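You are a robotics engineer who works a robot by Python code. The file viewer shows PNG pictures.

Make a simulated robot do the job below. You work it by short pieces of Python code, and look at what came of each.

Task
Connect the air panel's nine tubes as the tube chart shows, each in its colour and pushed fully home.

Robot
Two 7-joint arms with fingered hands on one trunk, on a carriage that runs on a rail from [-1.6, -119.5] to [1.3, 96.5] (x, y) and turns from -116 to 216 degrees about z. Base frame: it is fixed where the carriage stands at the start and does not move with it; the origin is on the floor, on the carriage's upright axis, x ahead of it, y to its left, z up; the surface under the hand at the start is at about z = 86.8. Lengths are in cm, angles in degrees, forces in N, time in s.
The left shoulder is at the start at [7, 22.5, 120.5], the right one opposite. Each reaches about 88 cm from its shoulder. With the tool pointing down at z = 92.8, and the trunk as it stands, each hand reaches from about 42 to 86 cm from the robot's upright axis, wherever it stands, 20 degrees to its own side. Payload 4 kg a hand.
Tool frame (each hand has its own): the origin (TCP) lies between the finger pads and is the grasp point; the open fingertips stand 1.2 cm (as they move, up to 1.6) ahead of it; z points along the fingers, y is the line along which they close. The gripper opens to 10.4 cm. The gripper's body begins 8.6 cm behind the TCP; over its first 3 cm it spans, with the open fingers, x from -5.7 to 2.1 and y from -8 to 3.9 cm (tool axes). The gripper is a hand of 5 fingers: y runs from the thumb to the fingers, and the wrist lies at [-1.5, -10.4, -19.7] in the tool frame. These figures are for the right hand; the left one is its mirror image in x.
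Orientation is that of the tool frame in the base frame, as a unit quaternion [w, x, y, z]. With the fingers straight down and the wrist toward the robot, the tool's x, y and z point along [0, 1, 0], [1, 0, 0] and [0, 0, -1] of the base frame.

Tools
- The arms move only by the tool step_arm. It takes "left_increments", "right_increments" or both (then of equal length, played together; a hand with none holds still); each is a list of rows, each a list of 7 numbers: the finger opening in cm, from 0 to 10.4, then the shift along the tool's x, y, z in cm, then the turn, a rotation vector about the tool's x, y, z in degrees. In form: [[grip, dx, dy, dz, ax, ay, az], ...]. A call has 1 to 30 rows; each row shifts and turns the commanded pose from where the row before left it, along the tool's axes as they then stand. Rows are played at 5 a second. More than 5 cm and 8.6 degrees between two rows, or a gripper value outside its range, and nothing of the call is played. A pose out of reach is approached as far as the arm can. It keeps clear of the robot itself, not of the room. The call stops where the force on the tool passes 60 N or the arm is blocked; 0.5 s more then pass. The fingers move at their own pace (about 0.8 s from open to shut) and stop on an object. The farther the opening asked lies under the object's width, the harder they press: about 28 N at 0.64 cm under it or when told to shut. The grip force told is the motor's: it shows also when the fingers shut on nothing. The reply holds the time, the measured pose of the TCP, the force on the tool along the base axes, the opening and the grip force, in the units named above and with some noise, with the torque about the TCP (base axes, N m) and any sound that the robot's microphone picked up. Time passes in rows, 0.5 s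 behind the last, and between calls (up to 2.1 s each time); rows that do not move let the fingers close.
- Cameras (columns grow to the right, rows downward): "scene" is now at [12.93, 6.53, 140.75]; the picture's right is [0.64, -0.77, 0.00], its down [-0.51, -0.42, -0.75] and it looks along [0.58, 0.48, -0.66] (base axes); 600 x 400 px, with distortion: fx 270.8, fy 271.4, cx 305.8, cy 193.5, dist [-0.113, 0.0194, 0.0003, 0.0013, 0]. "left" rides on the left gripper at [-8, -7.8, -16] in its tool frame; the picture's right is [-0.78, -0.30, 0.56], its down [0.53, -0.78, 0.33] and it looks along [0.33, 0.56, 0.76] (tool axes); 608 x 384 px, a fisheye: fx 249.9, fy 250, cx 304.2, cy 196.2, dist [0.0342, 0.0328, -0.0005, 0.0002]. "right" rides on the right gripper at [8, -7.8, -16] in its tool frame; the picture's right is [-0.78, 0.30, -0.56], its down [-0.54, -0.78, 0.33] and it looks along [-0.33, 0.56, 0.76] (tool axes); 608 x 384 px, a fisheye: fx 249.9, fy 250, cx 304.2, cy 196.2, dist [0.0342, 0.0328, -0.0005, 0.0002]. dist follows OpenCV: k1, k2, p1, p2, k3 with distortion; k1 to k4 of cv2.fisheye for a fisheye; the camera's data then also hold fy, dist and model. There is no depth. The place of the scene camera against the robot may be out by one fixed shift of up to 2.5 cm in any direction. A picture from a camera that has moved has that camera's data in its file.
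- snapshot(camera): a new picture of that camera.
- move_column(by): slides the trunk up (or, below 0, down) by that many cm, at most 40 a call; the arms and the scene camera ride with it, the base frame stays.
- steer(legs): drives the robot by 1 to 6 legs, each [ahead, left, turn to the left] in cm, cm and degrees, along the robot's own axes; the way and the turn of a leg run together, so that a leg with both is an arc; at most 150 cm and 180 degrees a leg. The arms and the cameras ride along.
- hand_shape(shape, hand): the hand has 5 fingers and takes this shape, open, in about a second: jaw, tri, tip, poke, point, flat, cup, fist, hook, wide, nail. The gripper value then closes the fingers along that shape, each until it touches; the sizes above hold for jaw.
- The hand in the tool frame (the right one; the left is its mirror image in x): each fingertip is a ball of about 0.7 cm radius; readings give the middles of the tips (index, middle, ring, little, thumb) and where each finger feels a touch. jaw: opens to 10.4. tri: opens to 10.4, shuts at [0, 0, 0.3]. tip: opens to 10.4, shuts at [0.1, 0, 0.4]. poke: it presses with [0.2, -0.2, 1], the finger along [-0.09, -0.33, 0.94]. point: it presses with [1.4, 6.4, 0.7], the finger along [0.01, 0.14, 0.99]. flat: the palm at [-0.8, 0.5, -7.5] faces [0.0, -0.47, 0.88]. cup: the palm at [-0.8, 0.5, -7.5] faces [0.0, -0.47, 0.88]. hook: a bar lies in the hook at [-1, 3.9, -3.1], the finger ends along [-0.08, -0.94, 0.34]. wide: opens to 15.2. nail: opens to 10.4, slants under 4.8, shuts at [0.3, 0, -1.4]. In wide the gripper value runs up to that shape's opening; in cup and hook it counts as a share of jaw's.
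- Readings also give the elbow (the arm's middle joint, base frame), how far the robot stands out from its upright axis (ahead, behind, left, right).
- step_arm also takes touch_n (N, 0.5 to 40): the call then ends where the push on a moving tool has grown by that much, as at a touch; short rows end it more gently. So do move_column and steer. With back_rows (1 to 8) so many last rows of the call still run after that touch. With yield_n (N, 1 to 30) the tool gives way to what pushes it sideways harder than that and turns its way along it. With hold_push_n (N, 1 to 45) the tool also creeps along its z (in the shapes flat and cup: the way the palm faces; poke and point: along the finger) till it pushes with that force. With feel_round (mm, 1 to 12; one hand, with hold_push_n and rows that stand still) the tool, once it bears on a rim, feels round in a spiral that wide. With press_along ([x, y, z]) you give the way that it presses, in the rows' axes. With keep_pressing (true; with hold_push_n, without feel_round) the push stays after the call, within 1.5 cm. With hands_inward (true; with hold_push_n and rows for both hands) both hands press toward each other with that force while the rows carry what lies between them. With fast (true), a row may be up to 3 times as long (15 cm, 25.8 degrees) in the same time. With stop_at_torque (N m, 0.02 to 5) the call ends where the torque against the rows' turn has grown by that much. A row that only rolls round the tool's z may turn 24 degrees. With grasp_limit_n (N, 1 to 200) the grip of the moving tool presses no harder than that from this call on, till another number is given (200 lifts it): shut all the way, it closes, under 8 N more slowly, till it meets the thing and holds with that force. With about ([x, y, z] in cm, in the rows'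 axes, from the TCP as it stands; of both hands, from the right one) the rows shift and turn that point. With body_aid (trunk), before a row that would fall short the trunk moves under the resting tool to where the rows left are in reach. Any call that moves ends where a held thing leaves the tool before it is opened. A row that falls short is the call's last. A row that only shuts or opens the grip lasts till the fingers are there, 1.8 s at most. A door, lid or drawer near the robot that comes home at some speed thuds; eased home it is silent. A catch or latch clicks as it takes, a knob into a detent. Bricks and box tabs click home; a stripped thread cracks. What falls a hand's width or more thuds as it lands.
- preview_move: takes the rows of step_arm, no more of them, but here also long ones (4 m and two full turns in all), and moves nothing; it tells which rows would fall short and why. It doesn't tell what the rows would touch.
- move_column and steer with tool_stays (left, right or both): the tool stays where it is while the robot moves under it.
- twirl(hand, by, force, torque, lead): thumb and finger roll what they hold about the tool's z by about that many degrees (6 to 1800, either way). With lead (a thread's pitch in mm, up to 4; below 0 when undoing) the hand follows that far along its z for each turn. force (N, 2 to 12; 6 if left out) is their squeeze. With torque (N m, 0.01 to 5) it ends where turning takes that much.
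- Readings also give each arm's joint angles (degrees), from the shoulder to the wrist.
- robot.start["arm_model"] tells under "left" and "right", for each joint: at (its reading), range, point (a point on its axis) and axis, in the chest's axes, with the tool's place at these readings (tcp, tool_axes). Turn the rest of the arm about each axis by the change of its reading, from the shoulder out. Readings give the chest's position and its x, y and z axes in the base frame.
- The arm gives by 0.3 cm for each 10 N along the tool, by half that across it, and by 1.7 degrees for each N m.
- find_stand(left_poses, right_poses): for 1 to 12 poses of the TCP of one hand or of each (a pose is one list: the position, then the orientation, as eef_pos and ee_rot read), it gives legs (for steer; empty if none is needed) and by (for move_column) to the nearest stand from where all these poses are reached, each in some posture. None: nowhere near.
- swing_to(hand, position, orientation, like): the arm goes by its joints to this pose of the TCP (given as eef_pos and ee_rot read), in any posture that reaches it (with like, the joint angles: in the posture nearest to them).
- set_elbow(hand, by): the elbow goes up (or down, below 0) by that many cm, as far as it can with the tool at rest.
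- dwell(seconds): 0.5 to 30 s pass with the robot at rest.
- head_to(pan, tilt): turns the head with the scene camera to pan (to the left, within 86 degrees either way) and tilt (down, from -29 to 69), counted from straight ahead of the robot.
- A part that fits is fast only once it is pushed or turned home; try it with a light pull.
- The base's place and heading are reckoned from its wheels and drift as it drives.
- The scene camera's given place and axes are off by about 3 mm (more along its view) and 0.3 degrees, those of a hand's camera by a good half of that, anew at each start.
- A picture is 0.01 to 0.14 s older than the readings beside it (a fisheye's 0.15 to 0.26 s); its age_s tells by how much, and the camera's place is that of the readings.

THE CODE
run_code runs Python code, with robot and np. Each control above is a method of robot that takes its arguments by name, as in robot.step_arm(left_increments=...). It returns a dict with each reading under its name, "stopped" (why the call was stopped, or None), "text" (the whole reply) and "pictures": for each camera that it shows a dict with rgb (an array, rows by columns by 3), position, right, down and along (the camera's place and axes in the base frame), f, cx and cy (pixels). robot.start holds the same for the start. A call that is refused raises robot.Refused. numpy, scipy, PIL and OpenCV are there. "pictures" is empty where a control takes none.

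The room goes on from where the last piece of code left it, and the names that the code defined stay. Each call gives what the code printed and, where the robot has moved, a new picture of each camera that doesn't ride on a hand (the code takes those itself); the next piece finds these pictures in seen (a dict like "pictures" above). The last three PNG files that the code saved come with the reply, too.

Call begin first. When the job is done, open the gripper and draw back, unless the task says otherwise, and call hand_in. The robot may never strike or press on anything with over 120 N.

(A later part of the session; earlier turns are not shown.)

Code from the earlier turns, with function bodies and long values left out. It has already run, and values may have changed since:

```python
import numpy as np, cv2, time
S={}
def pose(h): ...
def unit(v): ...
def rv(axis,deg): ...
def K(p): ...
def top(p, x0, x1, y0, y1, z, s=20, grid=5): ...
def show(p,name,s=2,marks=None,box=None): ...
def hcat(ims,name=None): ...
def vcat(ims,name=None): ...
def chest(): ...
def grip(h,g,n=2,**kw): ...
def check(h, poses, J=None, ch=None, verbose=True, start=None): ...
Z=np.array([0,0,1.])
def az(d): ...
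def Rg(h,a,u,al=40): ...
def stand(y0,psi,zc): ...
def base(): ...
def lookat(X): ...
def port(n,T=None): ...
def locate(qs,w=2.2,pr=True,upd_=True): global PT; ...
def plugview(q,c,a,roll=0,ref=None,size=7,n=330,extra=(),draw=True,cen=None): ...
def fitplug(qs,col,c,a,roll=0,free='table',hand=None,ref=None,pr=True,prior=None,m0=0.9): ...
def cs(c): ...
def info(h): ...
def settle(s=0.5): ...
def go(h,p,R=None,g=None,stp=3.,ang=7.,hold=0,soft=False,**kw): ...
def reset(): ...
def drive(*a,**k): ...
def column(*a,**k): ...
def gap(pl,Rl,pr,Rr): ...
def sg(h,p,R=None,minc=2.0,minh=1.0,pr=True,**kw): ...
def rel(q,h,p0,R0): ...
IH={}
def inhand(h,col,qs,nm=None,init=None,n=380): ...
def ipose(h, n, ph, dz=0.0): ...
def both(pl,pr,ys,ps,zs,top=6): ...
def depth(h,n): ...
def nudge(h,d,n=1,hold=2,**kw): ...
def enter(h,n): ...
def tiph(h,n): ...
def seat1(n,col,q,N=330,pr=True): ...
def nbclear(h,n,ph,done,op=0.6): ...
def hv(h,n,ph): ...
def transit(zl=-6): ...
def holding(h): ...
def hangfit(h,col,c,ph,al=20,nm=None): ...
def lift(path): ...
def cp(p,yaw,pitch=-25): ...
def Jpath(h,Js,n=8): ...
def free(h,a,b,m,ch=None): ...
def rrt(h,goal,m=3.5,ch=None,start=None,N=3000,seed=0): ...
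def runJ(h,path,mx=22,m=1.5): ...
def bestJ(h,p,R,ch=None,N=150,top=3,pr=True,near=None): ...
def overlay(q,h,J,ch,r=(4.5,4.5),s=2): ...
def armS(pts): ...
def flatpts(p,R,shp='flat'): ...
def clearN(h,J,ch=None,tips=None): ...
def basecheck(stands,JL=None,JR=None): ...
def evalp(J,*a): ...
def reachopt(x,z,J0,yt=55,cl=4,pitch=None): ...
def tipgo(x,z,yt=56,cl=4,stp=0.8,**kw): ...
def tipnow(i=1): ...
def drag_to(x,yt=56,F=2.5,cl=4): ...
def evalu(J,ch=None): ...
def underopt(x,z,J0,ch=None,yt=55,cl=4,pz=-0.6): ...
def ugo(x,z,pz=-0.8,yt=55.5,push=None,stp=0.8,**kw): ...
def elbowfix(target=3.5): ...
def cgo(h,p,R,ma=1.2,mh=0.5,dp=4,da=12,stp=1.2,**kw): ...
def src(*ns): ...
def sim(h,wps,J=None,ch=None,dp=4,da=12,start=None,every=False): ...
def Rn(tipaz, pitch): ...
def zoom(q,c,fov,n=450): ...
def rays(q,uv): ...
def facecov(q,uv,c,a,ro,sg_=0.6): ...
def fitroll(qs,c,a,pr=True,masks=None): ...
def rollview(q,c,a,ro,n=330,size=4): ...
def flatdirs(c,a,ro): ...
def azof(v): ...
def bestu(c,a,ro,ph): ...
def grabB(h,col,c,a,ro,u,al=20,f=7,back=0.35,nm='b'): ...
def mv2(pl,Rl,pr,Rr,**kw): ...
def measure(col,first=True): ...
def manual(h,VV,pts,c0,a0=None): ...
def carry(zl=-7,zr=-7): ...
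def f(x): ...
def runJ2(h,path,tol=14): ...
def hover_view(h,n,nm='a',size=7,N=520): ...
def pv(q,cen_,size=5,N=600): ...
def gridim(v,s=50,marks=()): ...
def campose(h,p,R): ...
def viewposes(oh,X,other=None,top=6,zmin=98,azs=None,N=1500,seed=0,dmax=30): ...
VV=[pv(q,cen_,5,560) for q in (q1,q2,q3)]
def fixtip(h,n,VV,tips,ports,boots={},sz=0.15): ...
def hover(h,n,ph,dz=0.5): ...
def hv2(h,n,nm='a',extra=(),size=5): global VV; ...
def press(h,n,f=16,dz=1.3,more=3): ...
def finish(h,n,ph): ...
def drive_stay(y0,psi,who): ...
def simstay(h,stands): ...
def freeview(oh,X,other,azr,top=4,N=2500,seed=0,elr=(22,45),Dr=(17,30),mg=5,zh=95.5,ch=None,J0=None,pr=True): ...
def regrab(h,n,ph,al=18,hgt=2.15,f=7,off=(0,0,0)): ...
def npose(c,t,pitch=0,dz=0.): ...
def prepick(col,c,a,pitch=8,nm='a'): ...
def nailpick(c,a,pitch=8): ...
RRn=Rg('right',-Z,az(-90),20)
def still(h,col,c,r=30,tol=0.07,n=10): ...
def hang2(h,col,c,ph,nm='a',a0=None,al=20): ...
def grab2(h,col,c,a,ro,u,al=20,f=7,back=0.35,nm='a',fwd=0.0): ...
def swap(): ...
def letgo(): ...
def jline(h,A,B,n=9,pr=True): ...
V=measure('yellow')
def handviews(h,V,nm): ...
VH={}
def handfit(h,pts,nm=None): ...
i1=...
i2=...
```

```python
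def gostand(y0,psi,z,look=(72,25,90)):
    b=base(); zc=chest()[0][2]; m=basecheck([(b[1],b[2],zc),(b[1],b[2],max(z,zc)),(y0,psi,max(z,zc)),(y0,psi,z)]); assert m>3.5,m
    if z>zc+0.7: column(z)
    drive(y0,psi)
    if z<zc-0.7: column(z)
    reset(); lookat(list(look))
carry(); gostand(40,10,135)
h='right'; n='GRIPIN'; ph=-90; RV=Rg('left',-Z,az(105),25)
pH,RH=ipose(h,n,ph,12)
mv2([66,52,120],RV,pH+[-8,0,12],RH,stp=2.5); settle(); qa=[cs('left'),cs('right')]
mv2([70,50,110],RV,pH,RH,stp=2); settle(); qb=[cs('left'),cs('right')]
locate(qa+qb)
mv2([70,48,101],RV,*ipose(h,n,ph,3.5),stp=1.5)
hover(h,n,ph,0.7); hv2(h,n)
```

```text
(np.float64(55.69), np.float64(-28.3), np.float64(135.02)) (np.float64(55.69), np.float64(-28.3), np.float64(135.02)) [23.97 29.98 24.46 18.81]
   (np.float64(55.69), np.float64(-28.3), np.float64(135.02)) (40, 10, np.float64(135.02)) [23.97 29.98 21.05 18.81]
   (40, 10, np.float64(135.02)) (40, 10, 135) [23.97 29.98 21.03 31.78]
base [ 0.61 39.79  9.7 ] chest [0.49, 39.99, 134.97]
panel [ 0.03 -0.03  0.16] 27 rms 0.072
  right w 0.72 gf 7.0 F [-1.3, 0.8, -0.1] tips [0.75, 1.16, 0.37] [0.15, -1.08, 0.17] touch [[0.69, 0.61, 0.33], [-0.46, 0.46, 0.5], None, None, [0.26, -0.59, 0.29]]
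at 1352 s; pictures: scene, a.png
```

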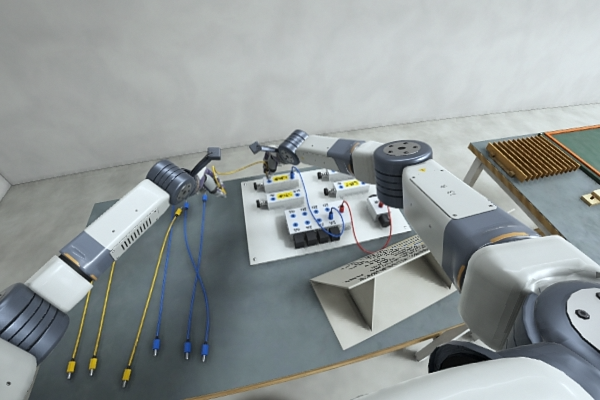

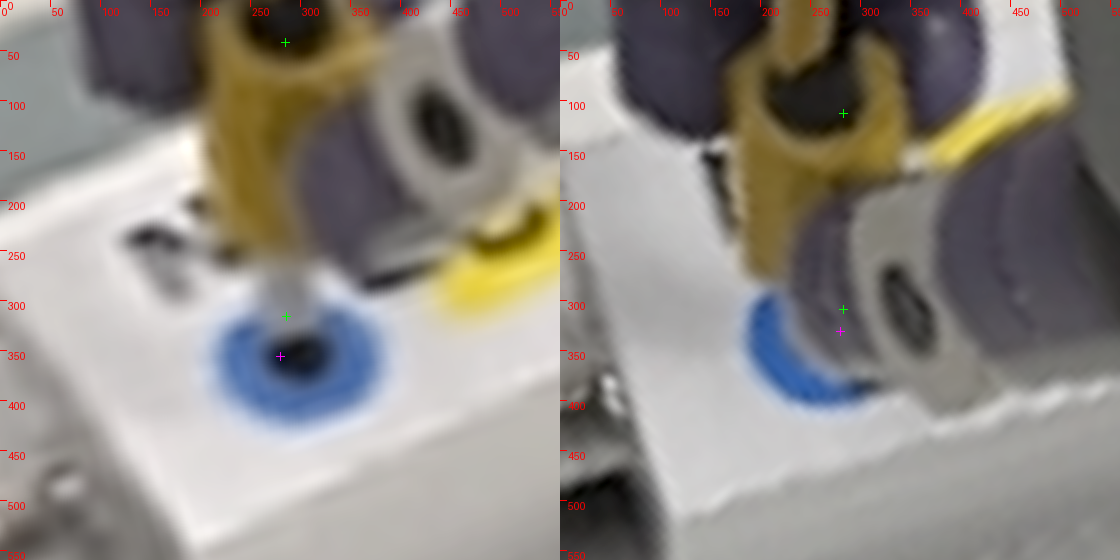

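```python
fixtip(h,n,VV,{0:(288,311)},{0:(298,358),1:(265,340)},{0:(285,22),1:(253,100)})
hover(h,n,ph,0.3); enter(h,n); hv2(h,n); print(tiph(h,n))
```

```text
tip moved [0.1  0.11 0.06] boot [0.21 0.05 0.06] tip-port [-0.01  0.12  0.77] tilt [-0.03  0.01] res [0.0, -0.0, 0.1, 0.5, 0.1, -0.3]
STOP stopped in row 9 (right hand): the force on the tool changed by as much as was asked; the commanded pose now lies on the row's line, as far along as the tool got
  depth 0.13 F [0.8, -1.6, 0.3] w 0.71 gf 6.9
  right w 0.71 gf 6.9 F [0.8, -1.6, 0.3] tips [0.75, 1.16, 0.37] [0.15, -1.08, 0.17] touch [[0.68, 0.59, 0.34], [-0.54, 0.51, 0.66], None, None, [0.22, -0.52, 0.31]]
2.7827345300740376
at 1356 s; pictures: scene, a.png
```

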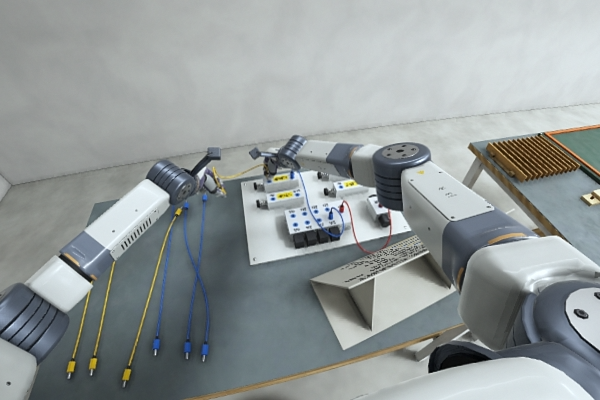

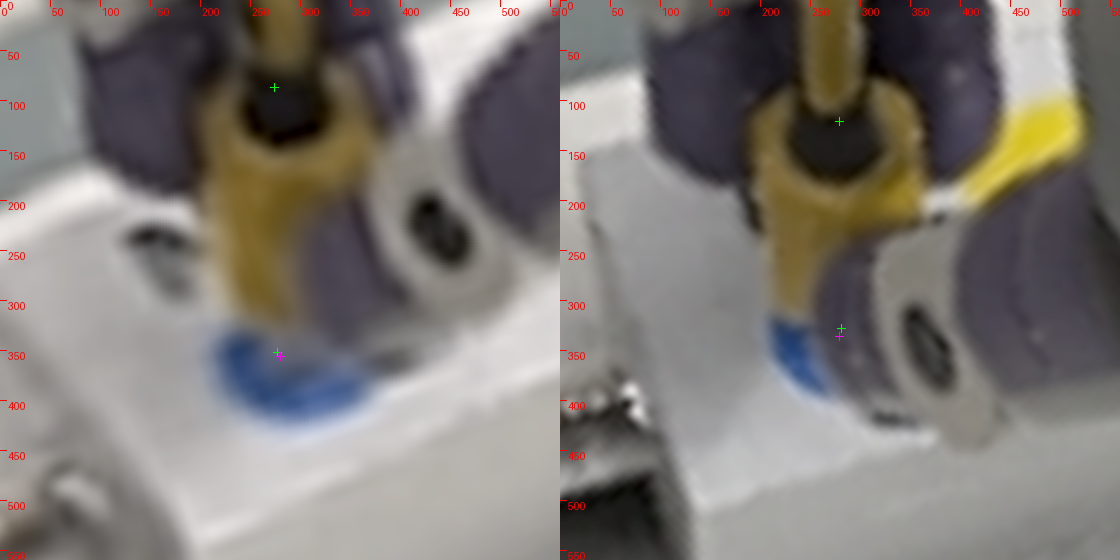

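```python
def Fm(h): return np.array(S[h+'_ft_force'],float)
def sink(h,n,target=0.6,fmax=5.0,stp=0.2):
    for i in range(8):
        F=Fm(h); d=depth(h,n)
        if d>target-0.04 or F[2]>fmax: break
        lat=np.clip(F[:2]/25,-0.08,0.08)*(np.linalg.norm(F[:2])>1.1)
        nudge(h,[lat[0],lat[1],-min(stp,target-d+0.08)],hold=3); print('   sink %.2f'%depth(h,n),Fm(h),S[h+'_grip_width'])
    return depth(h,n)>target-0.15 and Fm(h)[2]<fmax+1
ok=sink(h,n); print(ok); hv2(h,n)
```

```text
sink 0.19 [ 0.6 -1.1  2.7] 0.71
   sink 0.35 [ 0.1 -1.5  2.9] 0.78
   sink 0.39 [ 0.8 -1.4  3.3] 0.78
   sink 0.60 [-0.4 -0.2  2.8] 0.78
True
  right w 0.78 gf 6.5 F [-0.4, -0.2, 2.8] tips [0.75, 1.16, 0.37] [0.15, -1.08, 0.17] touch [[0.63, 0.64, 0.32], [-0.52, 0.36, 0.68], None, None, [0.17, -0.67, 0.28]]
at 1359 s; pictures: scene, a.png
```

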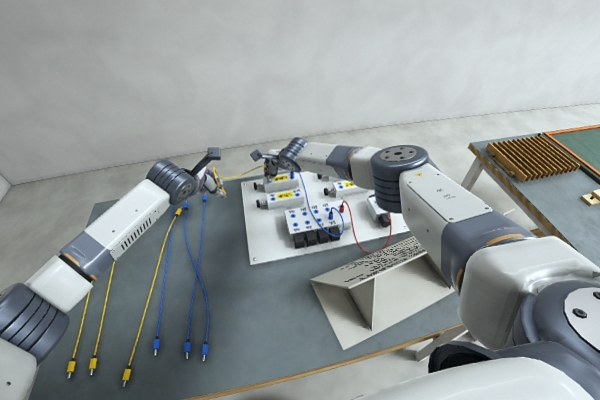

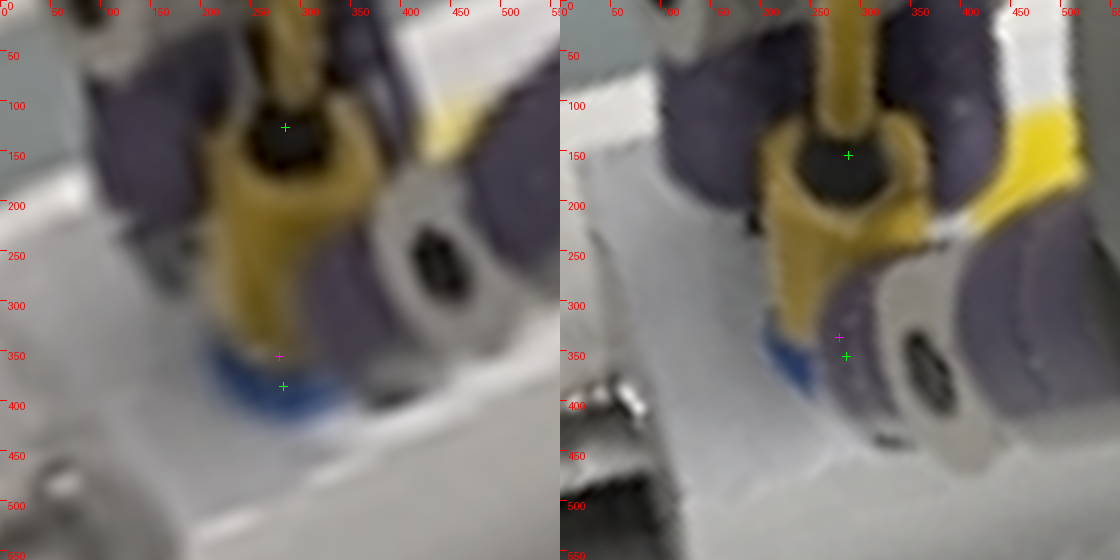

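```python
ok=press(h,n,dz=1.2); print(ok); assert ok
finish(h,n,ph); q=cs('left'); hcat([seat1(n,'yellow',q,N=400),show(q,None,1.04)],'a')
sg('right',[70,20,116],RRn)
pH=ipose('left','1B',55,0.5)
for stn in ((8,-12,136),(4,3,136),(10,0,136)):
    print(stn); ch=stand(*stn); bestJ('left',*ipose('left','1B',55,-1.4),ch=ch,top=1,N=50); freeview('right',port('1B')+Z,pH,(-125,-75),ch=ch,J0=np.array([85,20,-95,80,-110,45,-130.]),top=3,zh=98.5)
```

```text
SOUND: heard: snap
  shove: tips 2.29 -> 1.36 F [0.2, -2.2, 9.5] w 0.57 gf 16.2
True
  end F [-1.1, -1.7, 10.4] tips 1.32
  off by [-0.07  0.16 -0.58] 0.2 [68.3, 21.6, -95.4, 39.1, -113.8, 22.1, -129.8]
  seat GRIPIN gap 0.26 err 0.191 elev 51
  right at [ 70.   20.1 115.9] arm clr 16.3 chart marg 43 [  89.   62.  -90.   92. -104.   50. -129.]
(8, -12, 136)
    [ 29.  38. -33.  80.  65. -49.  -7.] arm 10.2 hand 0.8 marg 61
   [ 52.  10. 102.] z [-0.2  0.9 -0.3] az -83 el 34 D 25 arm 5.9 gap 10.6 [ 70. -12. -85.  19. -61. 104. -50.]
   [ 74.   6. 101.] z [ 0.6  0.4 -0.7] az -112 el 32 D 26 arm 5.5 gap 9.7 [  75.   -3. -127.   31. -130.  -35. -148.]
   [ 72.   4. 101.] z [ 0.6  0.3 -0.7] az -114 el 29 D 28 arm 7.6 gap 10.2 [  78.    4. -124.   45. -132.  -27. -160.]
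(4, 3, 136)
    [ 43.  23. -43.  63.  69. -53. -21.] arm 6.5 hand 0.8 marg 46
   [ 53.  14. 105.] z [-0.2  1.  -0. ] az -82 el 37 D 23 arm 6.1 gap 5.7 [ 64.  17. -82.  56. -46.  77. -50.]
   [ 75.  12. 105.] z [ 0.6  0.5 -0.6] az -108 el 39 D 23 arm 8.2 gap 6.6 [  72.   14. -103.   46. -149.  -29. -158.]
   [ 52.  10. 104.] z [-0.2  1.   0. ] az -86 el 31 D 25 arm 7.2 gap 9.6 [ 63.  23. -84.  62. -45.  77. -57.]
(10, 0, 136)
    [ 42.  23. -47.  67.  64. -49. -10.] arm 9.5 hand 0.8 marg 46
   [ 53.  14. 105.] z [-0.2  1.  -0. ] az -82 el 37 D 23 arm 5.0 gap 5.7 [ 65.  19. -84.  57. -45.  82. -54.]
   [ 75.  12. 105.] z [ 0.6  0.5 -0.6] az -108 el 39 D 23 arm 8.4 gap 6.6 [  75.   15. -113.   45. -141.  -37. -159.]
   [ 52.  10. 104.] z [-0.2  1.   0. ] az -86 el 31 D 25 arm 5.6 gap 9.6 [ 64.  26. -85.  61. -43.  82. -61.]
at 1373 s; pictures: scene, a.png
```

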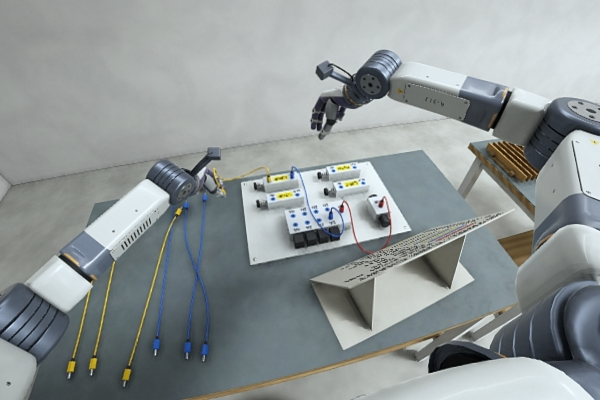

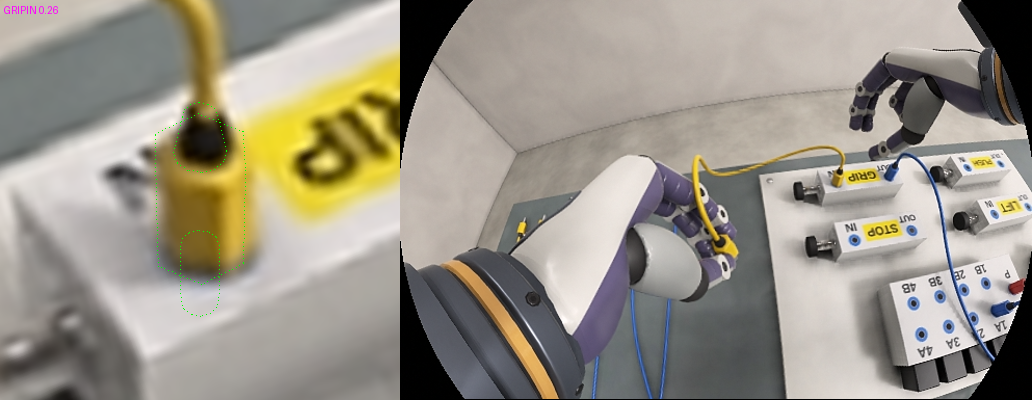

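```python
h='left'; n='1B'; ph=55
sg('left',[69,36,110],Rg('left',-Z,az(80),18),stp=1.5); sg('left',[68,24,111],Rg('left',-Z,az(75),18),stp=1.5) if False else None
sg('right',[62,4,118],RRn)
simstay('left',[(39.8,9.7,135),(39.8,-8,135),(8,-8,135)]); print(basecheck([(39.8,9.7,135),(39.8,-8,135),(8,-8,135)]))
```

```text
left at [ 68.9  35.8 109.8] arm clr 30.5 chart marg 22 [ 73.  -1. -72.  59.  55. -56.  44.]
  right at [ 61.8   4.  118.2] arm clr 18.1 chart marg 19 [  87.   87.  -85.   98.  -87.   51. -153.]
(39.8, -8, 135) arm 16.4 marg 27 err 0.00 [ 68.  28. -69.  83.  50. -62.  58.]
(8, -8, 135) arm 21.2 marg 55 err 0.00 [ 61.  62. -60.  82.  83. -52.  18.]
   (39.8, 9.7, 135) (39.8, -8, 135) [15.71 17.92 18.74  9.01]
   (39.8, -8, 135) (8, -8, 135) [ 9.42 17.32 19.28  8.75]
8.746741509685625
at 1378 s; pictures: scene
```

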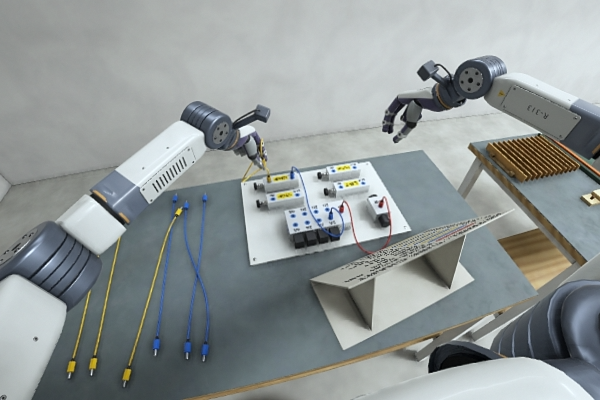

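```python
sg('right',[62,8,123],RRn,pr=False)
drive(39.8,-8,tool_stays='left'); drive(8,-8,tool_stays='left'); reset(); lookat([68,22,90]); info('left')
sg('left',*ipose(h,n,ph,15),stp=1.5)
pH=ipose(h,n,ph,0.5); VA=freeview('right',port(n)+Z,pH,(-125,-85),top=4,zh=98.5,elr=(28,45))
hcat([show(cs(k),None,1.3) for k in ('left','right')],'a')
```

```text
base [ 0.37 39.94 -8.1 ] chest [0.53, 39.82, 135.19]
base [ 0.08  7.86 -8.  ] chest [0.22, 7.83, 135.25]
  left w 0.38 gf 7.5 F [0.2, -0.1, -0.2] tips [-0.95, 1.25, 0.39] [-0.07, -0.89, 0.21] touch [[-0.68, 0.82, 0.42], [0.38, 0.1, 0.18], None, None, [-0.12, -0.27, 0.3]]
  left at [ 64.2  18.8 109. ] arm clr 17.5 chart marg 52 [ 60.  50. -61.  92.  78. -53.  12.]
   [ 73.   6. 102.] z [ 0.6  0.3 -0.8] az -115 el 36 D 26 arm 6.3 gap 9.6 [  73.   10. -107.   50. -149.  -17. -146.]
   [ 72.   4. 102.] z [ 0.6  0.2 -0.8] az -116 el 33 D 28 arm 9.1 gap 9.8 [  79.   13. -114.   58. -141.  -13. -158.]
   [ 74.   6. 103.] z [ 0.6  0.2 -0.8] az -112 el 40 D 27 arm 11.8 gap 9.5 [  87.    4. -131.   50. -126.  -18. -156.]
   [ 52.   5. 104.] z [-0.2  1.  -0.1] az -87 el 29 D 29 arm 6.0 gap 13.2 [ 66.  14. -82.  51. -52.  92. -58.]
at 1396 s; pictures: scene, a.png
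```

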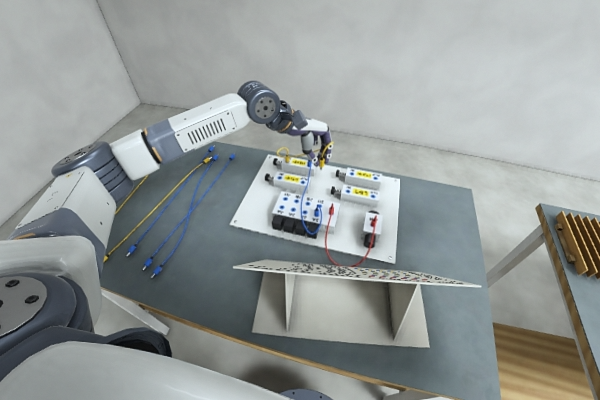

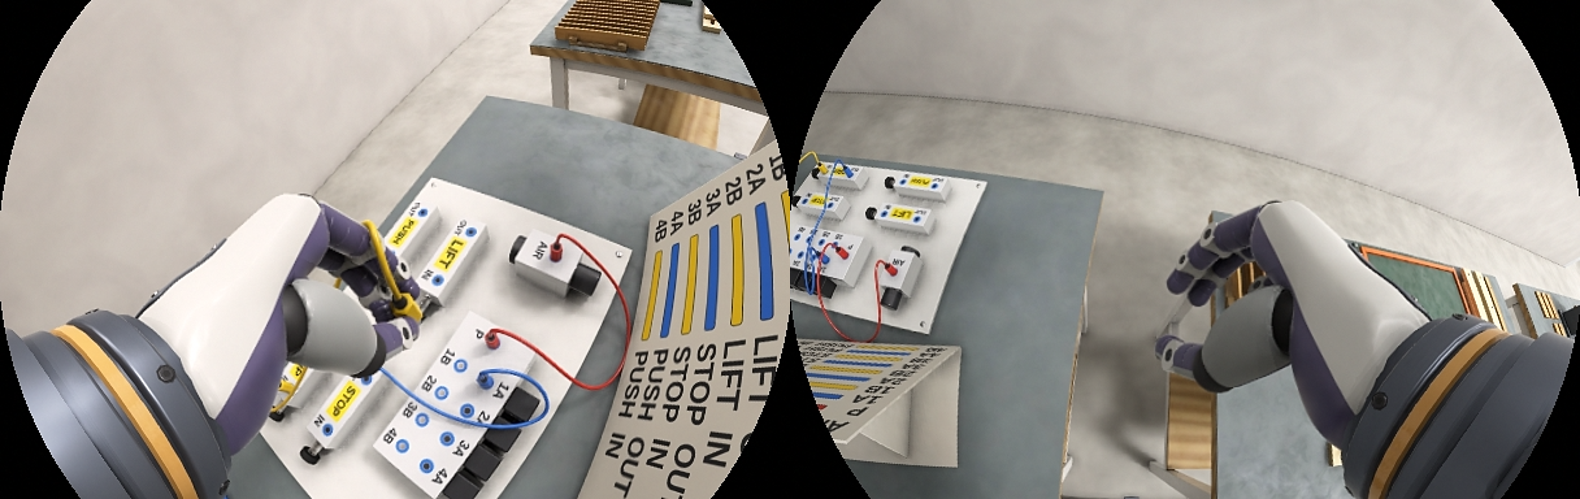

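```python
pv_,Rv_=VA[2]; sg('right',pv_+[-6,-8,14],Rv_,pr=False); sg('right',pv_+[-1,-2,4],Rv_); settle(); qa=[cs('left'),cs('right')]
sg(h,*ipose(h,n,ph,5),stp=1.2); sg('right',pv_,Rv_,stp=1.5); settle(); qb=[cs('left'),cs('right')]
locate(qa+qb)
hover(h,n,ph,0.7); hv2(h,n); show(cs('right'),'b',1.5)
```

```text
right at [ 73.2   3.8 107. ] arm clr 12.8 chart marg 21 [  92.   11. -126.   61. -135.  -13. -151.]
  left at [64.4 18.8 99.1] arm clr 14.7 chart marg 59 [ 52.  47. -63.  85.  76. -44.   6.]
  right at [ 73.9   5.8 102.9] arm clr 9.6 chart marg 20 [  86.    6. -126.   52. -135.  -15. -152.]
panel [0.01 0.15 0.04] 37 rms 0.104
  left w 0.36 gf 4.6 F [-0.2, -0.5, -1.4] tips [-0.95, 1.26, 0.43] [0.14, -0.95, 0.23] touch [[-0.73, 0.93, 0.48], [0.35, 0.08, 0.25], None, None, [-0.05, -0.3, 0.27]]
at 1412 s; pictures: scene, a.png, b.png
```

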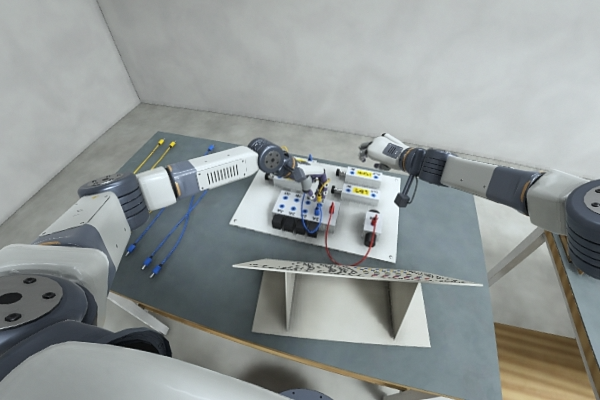

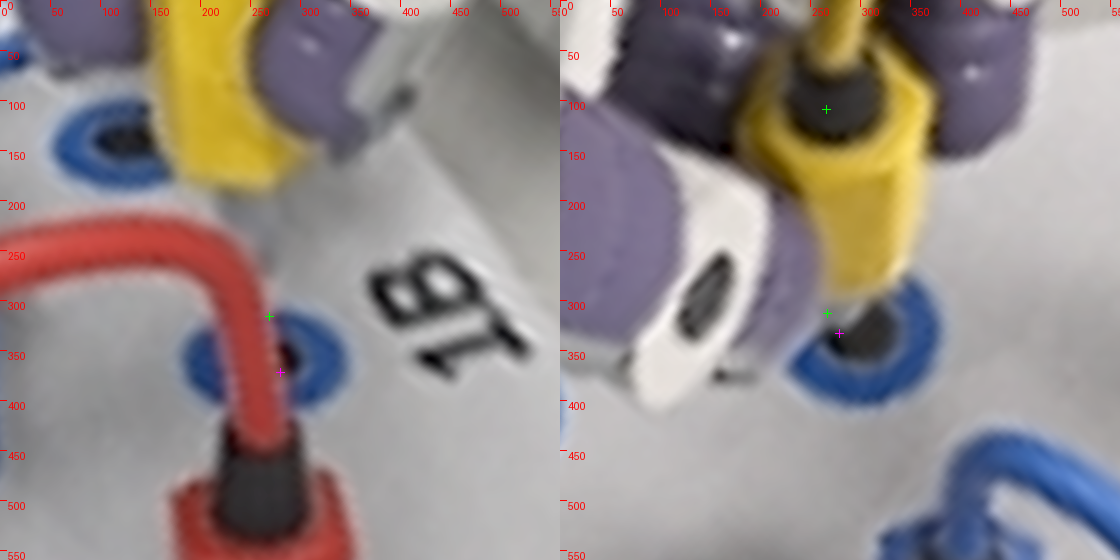

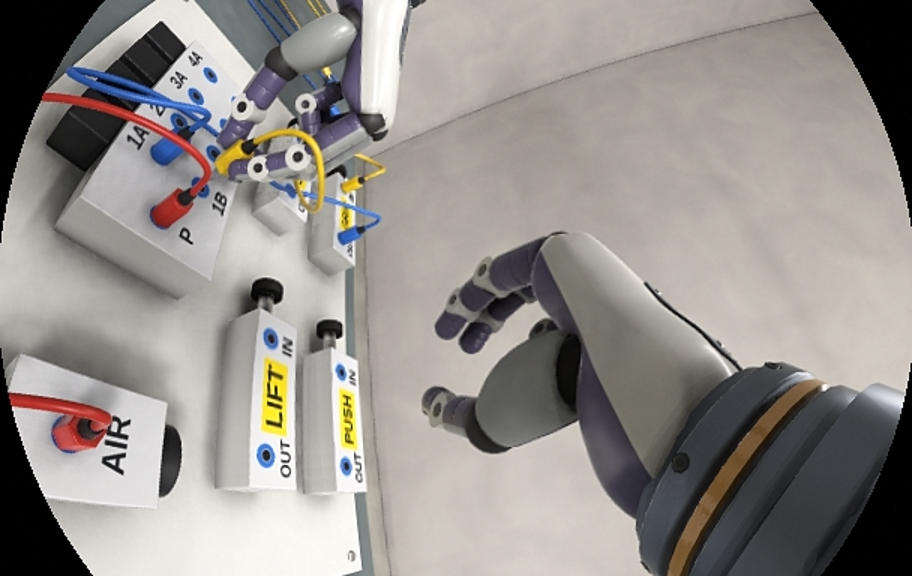

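```python
fixtip(h,n,VV,{0:(256,280),1:(283,305)},{0:(265,360),1:(302,335)},{0:(200,-29),1:(277,105)})
hover(h,n,ph,0.35); hv2(h,n)
```

```text
tip moved [0.04 0.07 0.18] boot [-0.23  0.11  0.17] tip-port [-0.01  0.2   0.77] tilt [ 0.08 -0.01] res [-0.2, 0.6, -0.4, -0.3, 3.0, -2.0, 0.7, 3.2]
  left w 0.36 gf 4.8 F [0.3, 0.1, -0.3] tips [-0.95, 1.26, 0.43] [0.14, -0.95, 0.23] touch [[-0.65, 0.91, 0.37], [0.41, 0.07, 0.22], None, None, [-0.04, -0.31, 0.35]]
at 1415 s; pictures: scene, a.png
```

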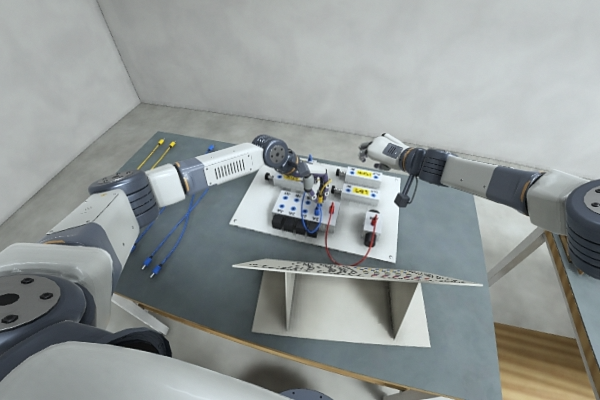

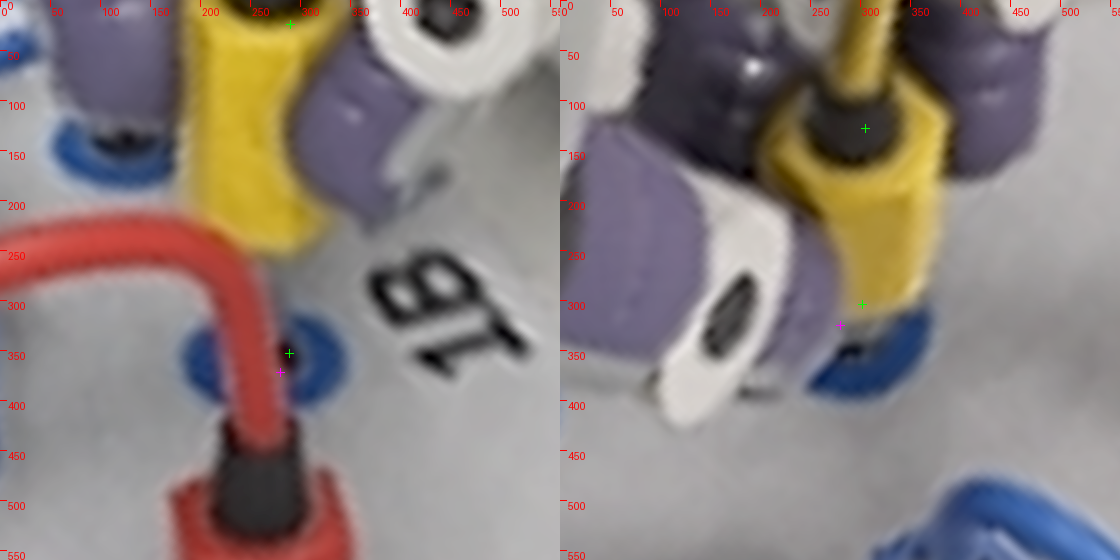

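```python
nudge(h,[0.0,0.05,0],hold=1); reset(); enter(h,n); ok=sink(h,n); print(ok,tiph(h,n)); hv2(h,n)
```

```text
depth 0.45 F [0.0, -2.6, 1.6] w 0.13 gf 6.6
   sink 0.62 [ 0.2 -0.1  4.3] 0.17
True 2.1380400999951235
  left w 0.17 gf 7.2 F [0.2, -0.1, 4.3] tips [-0.85, 1.15, 0.43] [0.04, -0.75, 0.26] touch [[-0.61, 0.9, 0.42], None, None, None, [-0.1, -0.31, 0.33]]
at 1420 s; pictures: scene, a.png
```

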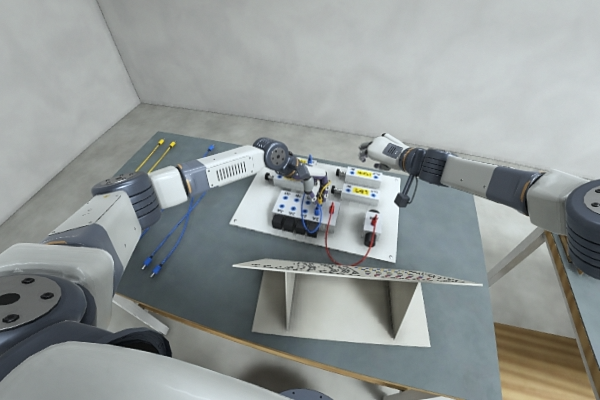

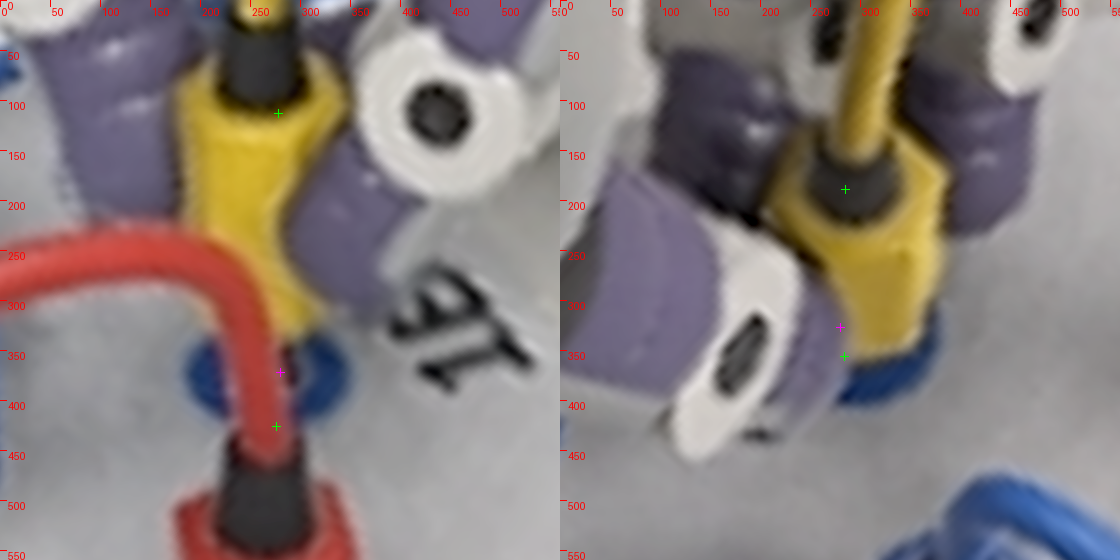

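```python
p,R=pose('right'); cp0=campose('right',p,R)[0]; print(azof(cp0-port(n)))
Rz=rv(Z,-17); pn=port(n)+Rz@(p-port(n)); print(check('right',[(pn,Rz@R)])[0][0],gap(*pose('left'),pn,Rz@R))
sg('right',pn,Rz@R,stp=1.5); settle(); hv2(h,n)
```

```text
-112.11351412389509
   [ 69.9   3.4 103. ] err 0.0 marg 7 arm 2.0 chart hand 9.1 chart [  62.   19.  -81.   76. -157.   24. -164.]
3.823001761380033e-09 10.314405124156536
  right at [ 69.9   3.6 103. ] arm clr 2.7 chart marg 5 [  65.   19.  -85.   76. -159.   23. -158.]
  left w 0.17 gf 6.7 F [0.2, -1.6, 3.3] tips [-0.85, 1.15, 0.43] [0.04, -0.75, 0.26] touch [[-0.79, 0.9, 0.4], None, None, None, [-0.11, -0.28, 0.29]]
at 1422 s; pictures: scene, a.png
```

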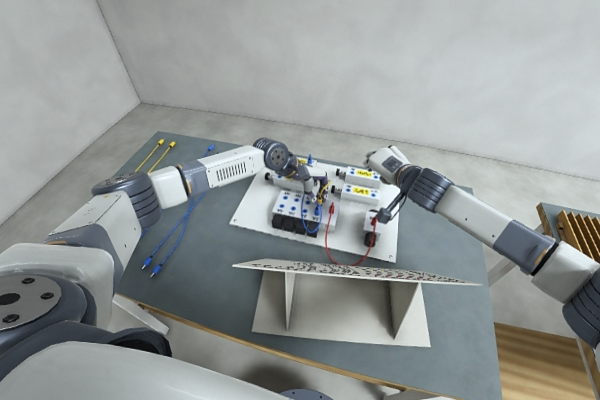

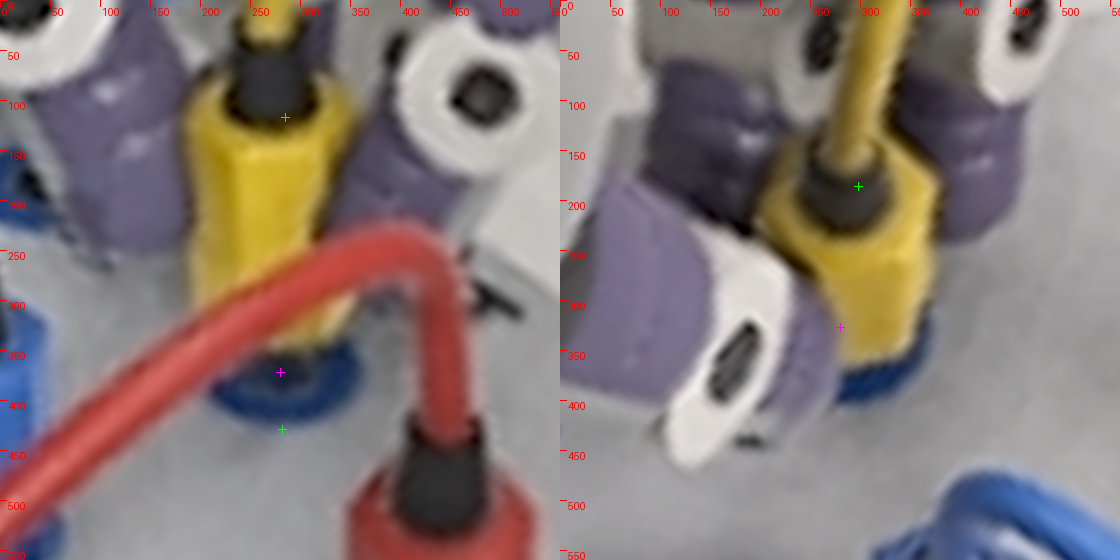

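```python
sg('right',p+[0,0,1],R,stp=1.5,minc=1.5)
sink(h,n,0.85,5.5); nudge(h,[0,0,0.1],hold=0); grip(h,2.2,2,grasp_limit_n=7); reset(); p,R=pose(h)
go(h,p+0.5*Z+0.3*az(ph),R,stp=0.3,touch_n=5,hold=2)
def standroll(h,n,col,gp=0.68,nm='a'):
    qs=[cs(h),cs('left' if h=='right' else 'right')]; ims=[]; out=[]
    for q in qs:
        c=port(n)+(1.1+gp)*Z; c0=c.copy(); d=unit(c-q['position'])
        c,a,_=fitplug([q],col,c,-Z,free='all',prior=lambda cc,aa:np.r_[aa[:2]*40,((cc-c0)@d)*20,(cc-c0)*1.5],pr=False); ro=fitroll([q],c,-Z); out.append(ro)
        print('  off',(c-c0).round(2),'flats toward',[round(azof(v)) for v in bestu(c,-Z,ro,55 if h=='left' else -70)[:2]]); ims.append(rollview(q,c,-Z,ro,size=5,n=380))
    hcat(ims,nm); return out
standroll(h,n,'yellow'); print([ (f,np.round(nbclear('left',n,f,['1A','P']),1)) for f in (20,30,40,55,70,85)])
```

```text
right at [ 74.    5.8 104. ] arm clr 10.5 chart marg 21 [  87.    6. -126.   53. -137.  -15. -149.]
   sink 0.76 [-0.4  0.4  4.1] 0.01
   sink 0.81 [0.1 0.6 4.1] 0.01
   sink 0.97 [-0.6  0.6  6.2] 0.01
   view 0 n 183 best 6.0 contrast 1.29
  off [ 0.03 -0.2   0.04] flats toward [54, 114]
   view 0 n 195 best 3.0 contrast 1.13
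  off [0.12 0.01 0.06] flats toward [57, -3]
[(20, array([1.5, 2. ])), (30, array([1.8, 2.3])), (40, array([1.4, 2.3])), (55, array([0.8, 1.6])), (70, array([0.3, 0.8])), (85, array([-0.2,  0.1]))]
at 1431 s; pictures: scene, a.png
```

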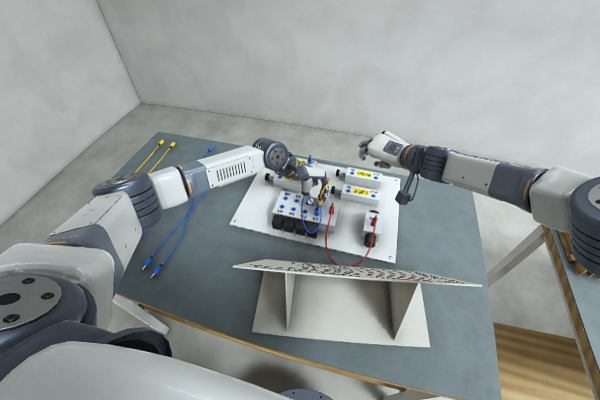

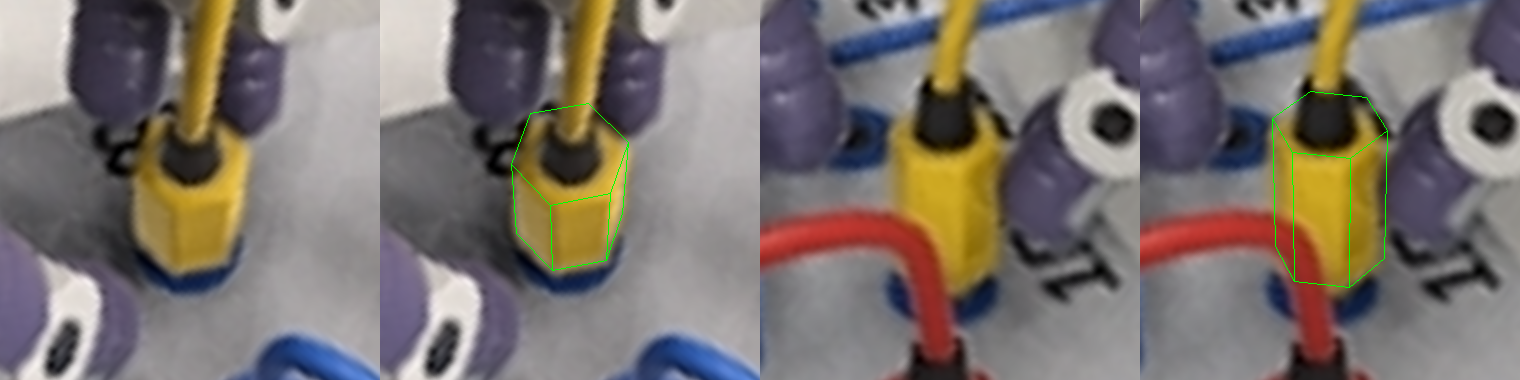

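```python
regrab(h,n,55,off=-0.08*az(55)); ok=False
t=S.get('left_touch')
if t and t[0] and t[1] and t[4] and S['left_grip_width']>0.45: ok=press(h,n,dz=1.1); print(ok)
hv2(h,n)
```

```text
left w 0.65 gf 6.1 F [-1.1, 0.6, 1.2] tips [-0.91, 0.97, 0.46] [-0.04, -1.29, 0.25] touch [[-0.65, 0.46, 0.34], [0.6, 0.58, 0.52], None, None, [-0.12, -0.74, 0.27]]
  shove: tips 2.16 -> 1.97 F [-2.5, 2.3, 13.7] w 0.6 gf 16.3
  more: tips 1.73 F [-2.2, 2.3, 14.7] w 0.61
SOUND: heard: snap
  more: tips 1.43 F [-1.5, 3.4, 12.9] w 0.6
True
  left w 0.6 gf 16.2 F [-1.5, 3.4, 12.9] tips [-0.88, 0.92, 0.41] [-0.01, -1.16, 0.35] touch [[-0.68, 0.53, 0.27], [0.57, 0.53, 0.86], None, None, [-0.22, -0.74, 0.39]]
at 1437 s; pictures: scene, a.png
```

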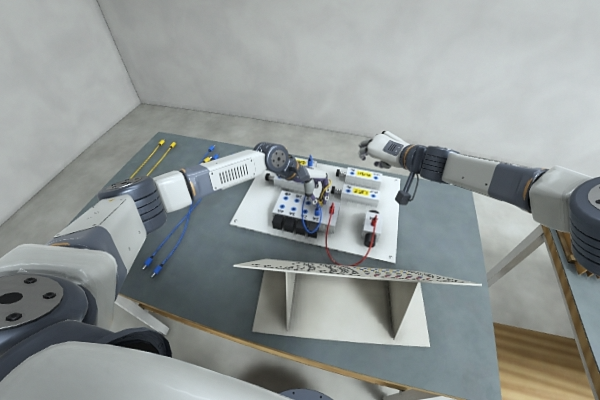

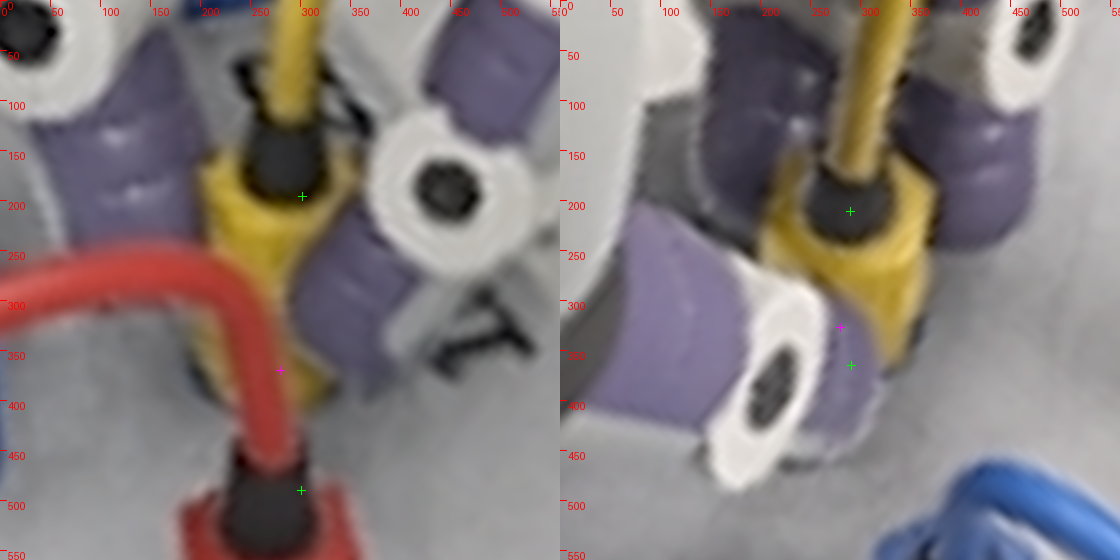

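```python
def release(h,ph,up=8,op=2.2,out=3.5):
    grip(h,op,2); reset(); p,R=pose(h)
    go(h,p+1.6*Z+0.5*az(ph),R,stp=0.5,touch_n=6); go(h,p+3.2*Z+2.6*az(ph),R,stp=0.8,touch_n=6); go(h,p+up*Z+out*az(ph),R,stp=1,touch_n=6,hold=1)
finish(h,n,55); q=cs('right'); hcat([seat1(n,'yellow',q,N=500),show(q,None,1.3)],'a'); info(h)
```

```text
end F [-1.9, 2.5, 14.0] tips 1.42
  off by [-0.13  0.08 -0.85] 0.0 [49.5, 41.3, -63.1, 72.5, 84.4, -43.0, -5.4]
  seat 1B gap 0.34 err 0.187 elev 43
  left w 2.29 gf 0.0 F [0.1, -0.6, -0.2] tips [-0.79, 1.78, 0.37] [0.04, -1.89, 0.34] touch None
at 1448 s; pictures: scene, a.png
```

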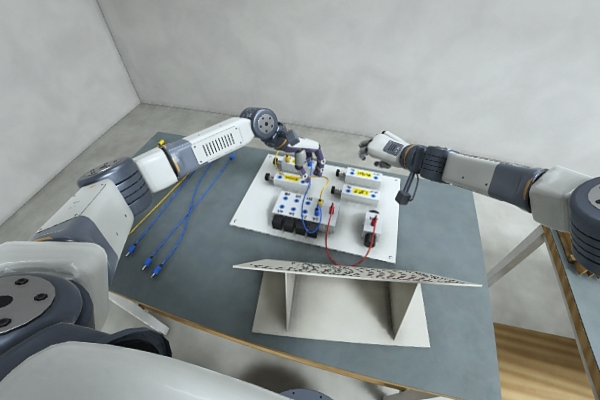

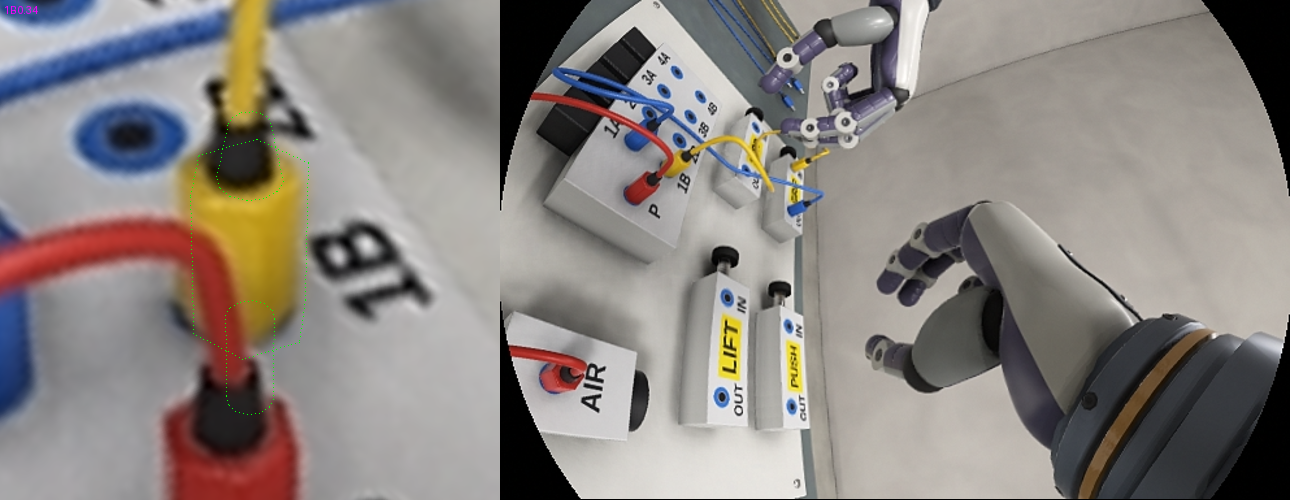

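```python
def overview(nm='a'):
    ql=cs('left'); qr=cs('right'); hcat([top(q,50,90,-4,44,91,s=17) for q in (ql,qr)],nm)
sg('left',[66,34,110],Rg('left',-Z,az(80),20)); p,R=pose('right'); sg('right',p+[-2,-1,6],R,pr=False); sg('right',[68,4,112],Rg('right',-Z,az(-80),15)); settle(); overview()
```

```text
left at [ 66.   34.  110.2] arm clr 21.0 chart marg 55 [ 57.  65. -56.  89.  82. -52.  23.]
  right at [ 67.9   4.2 112. ] arm clr 19.7 chart marg 30 [ 101.   11. -117.   71.  -91.   34. -126.]
at 1455 s; pictures: scene, a.png
```

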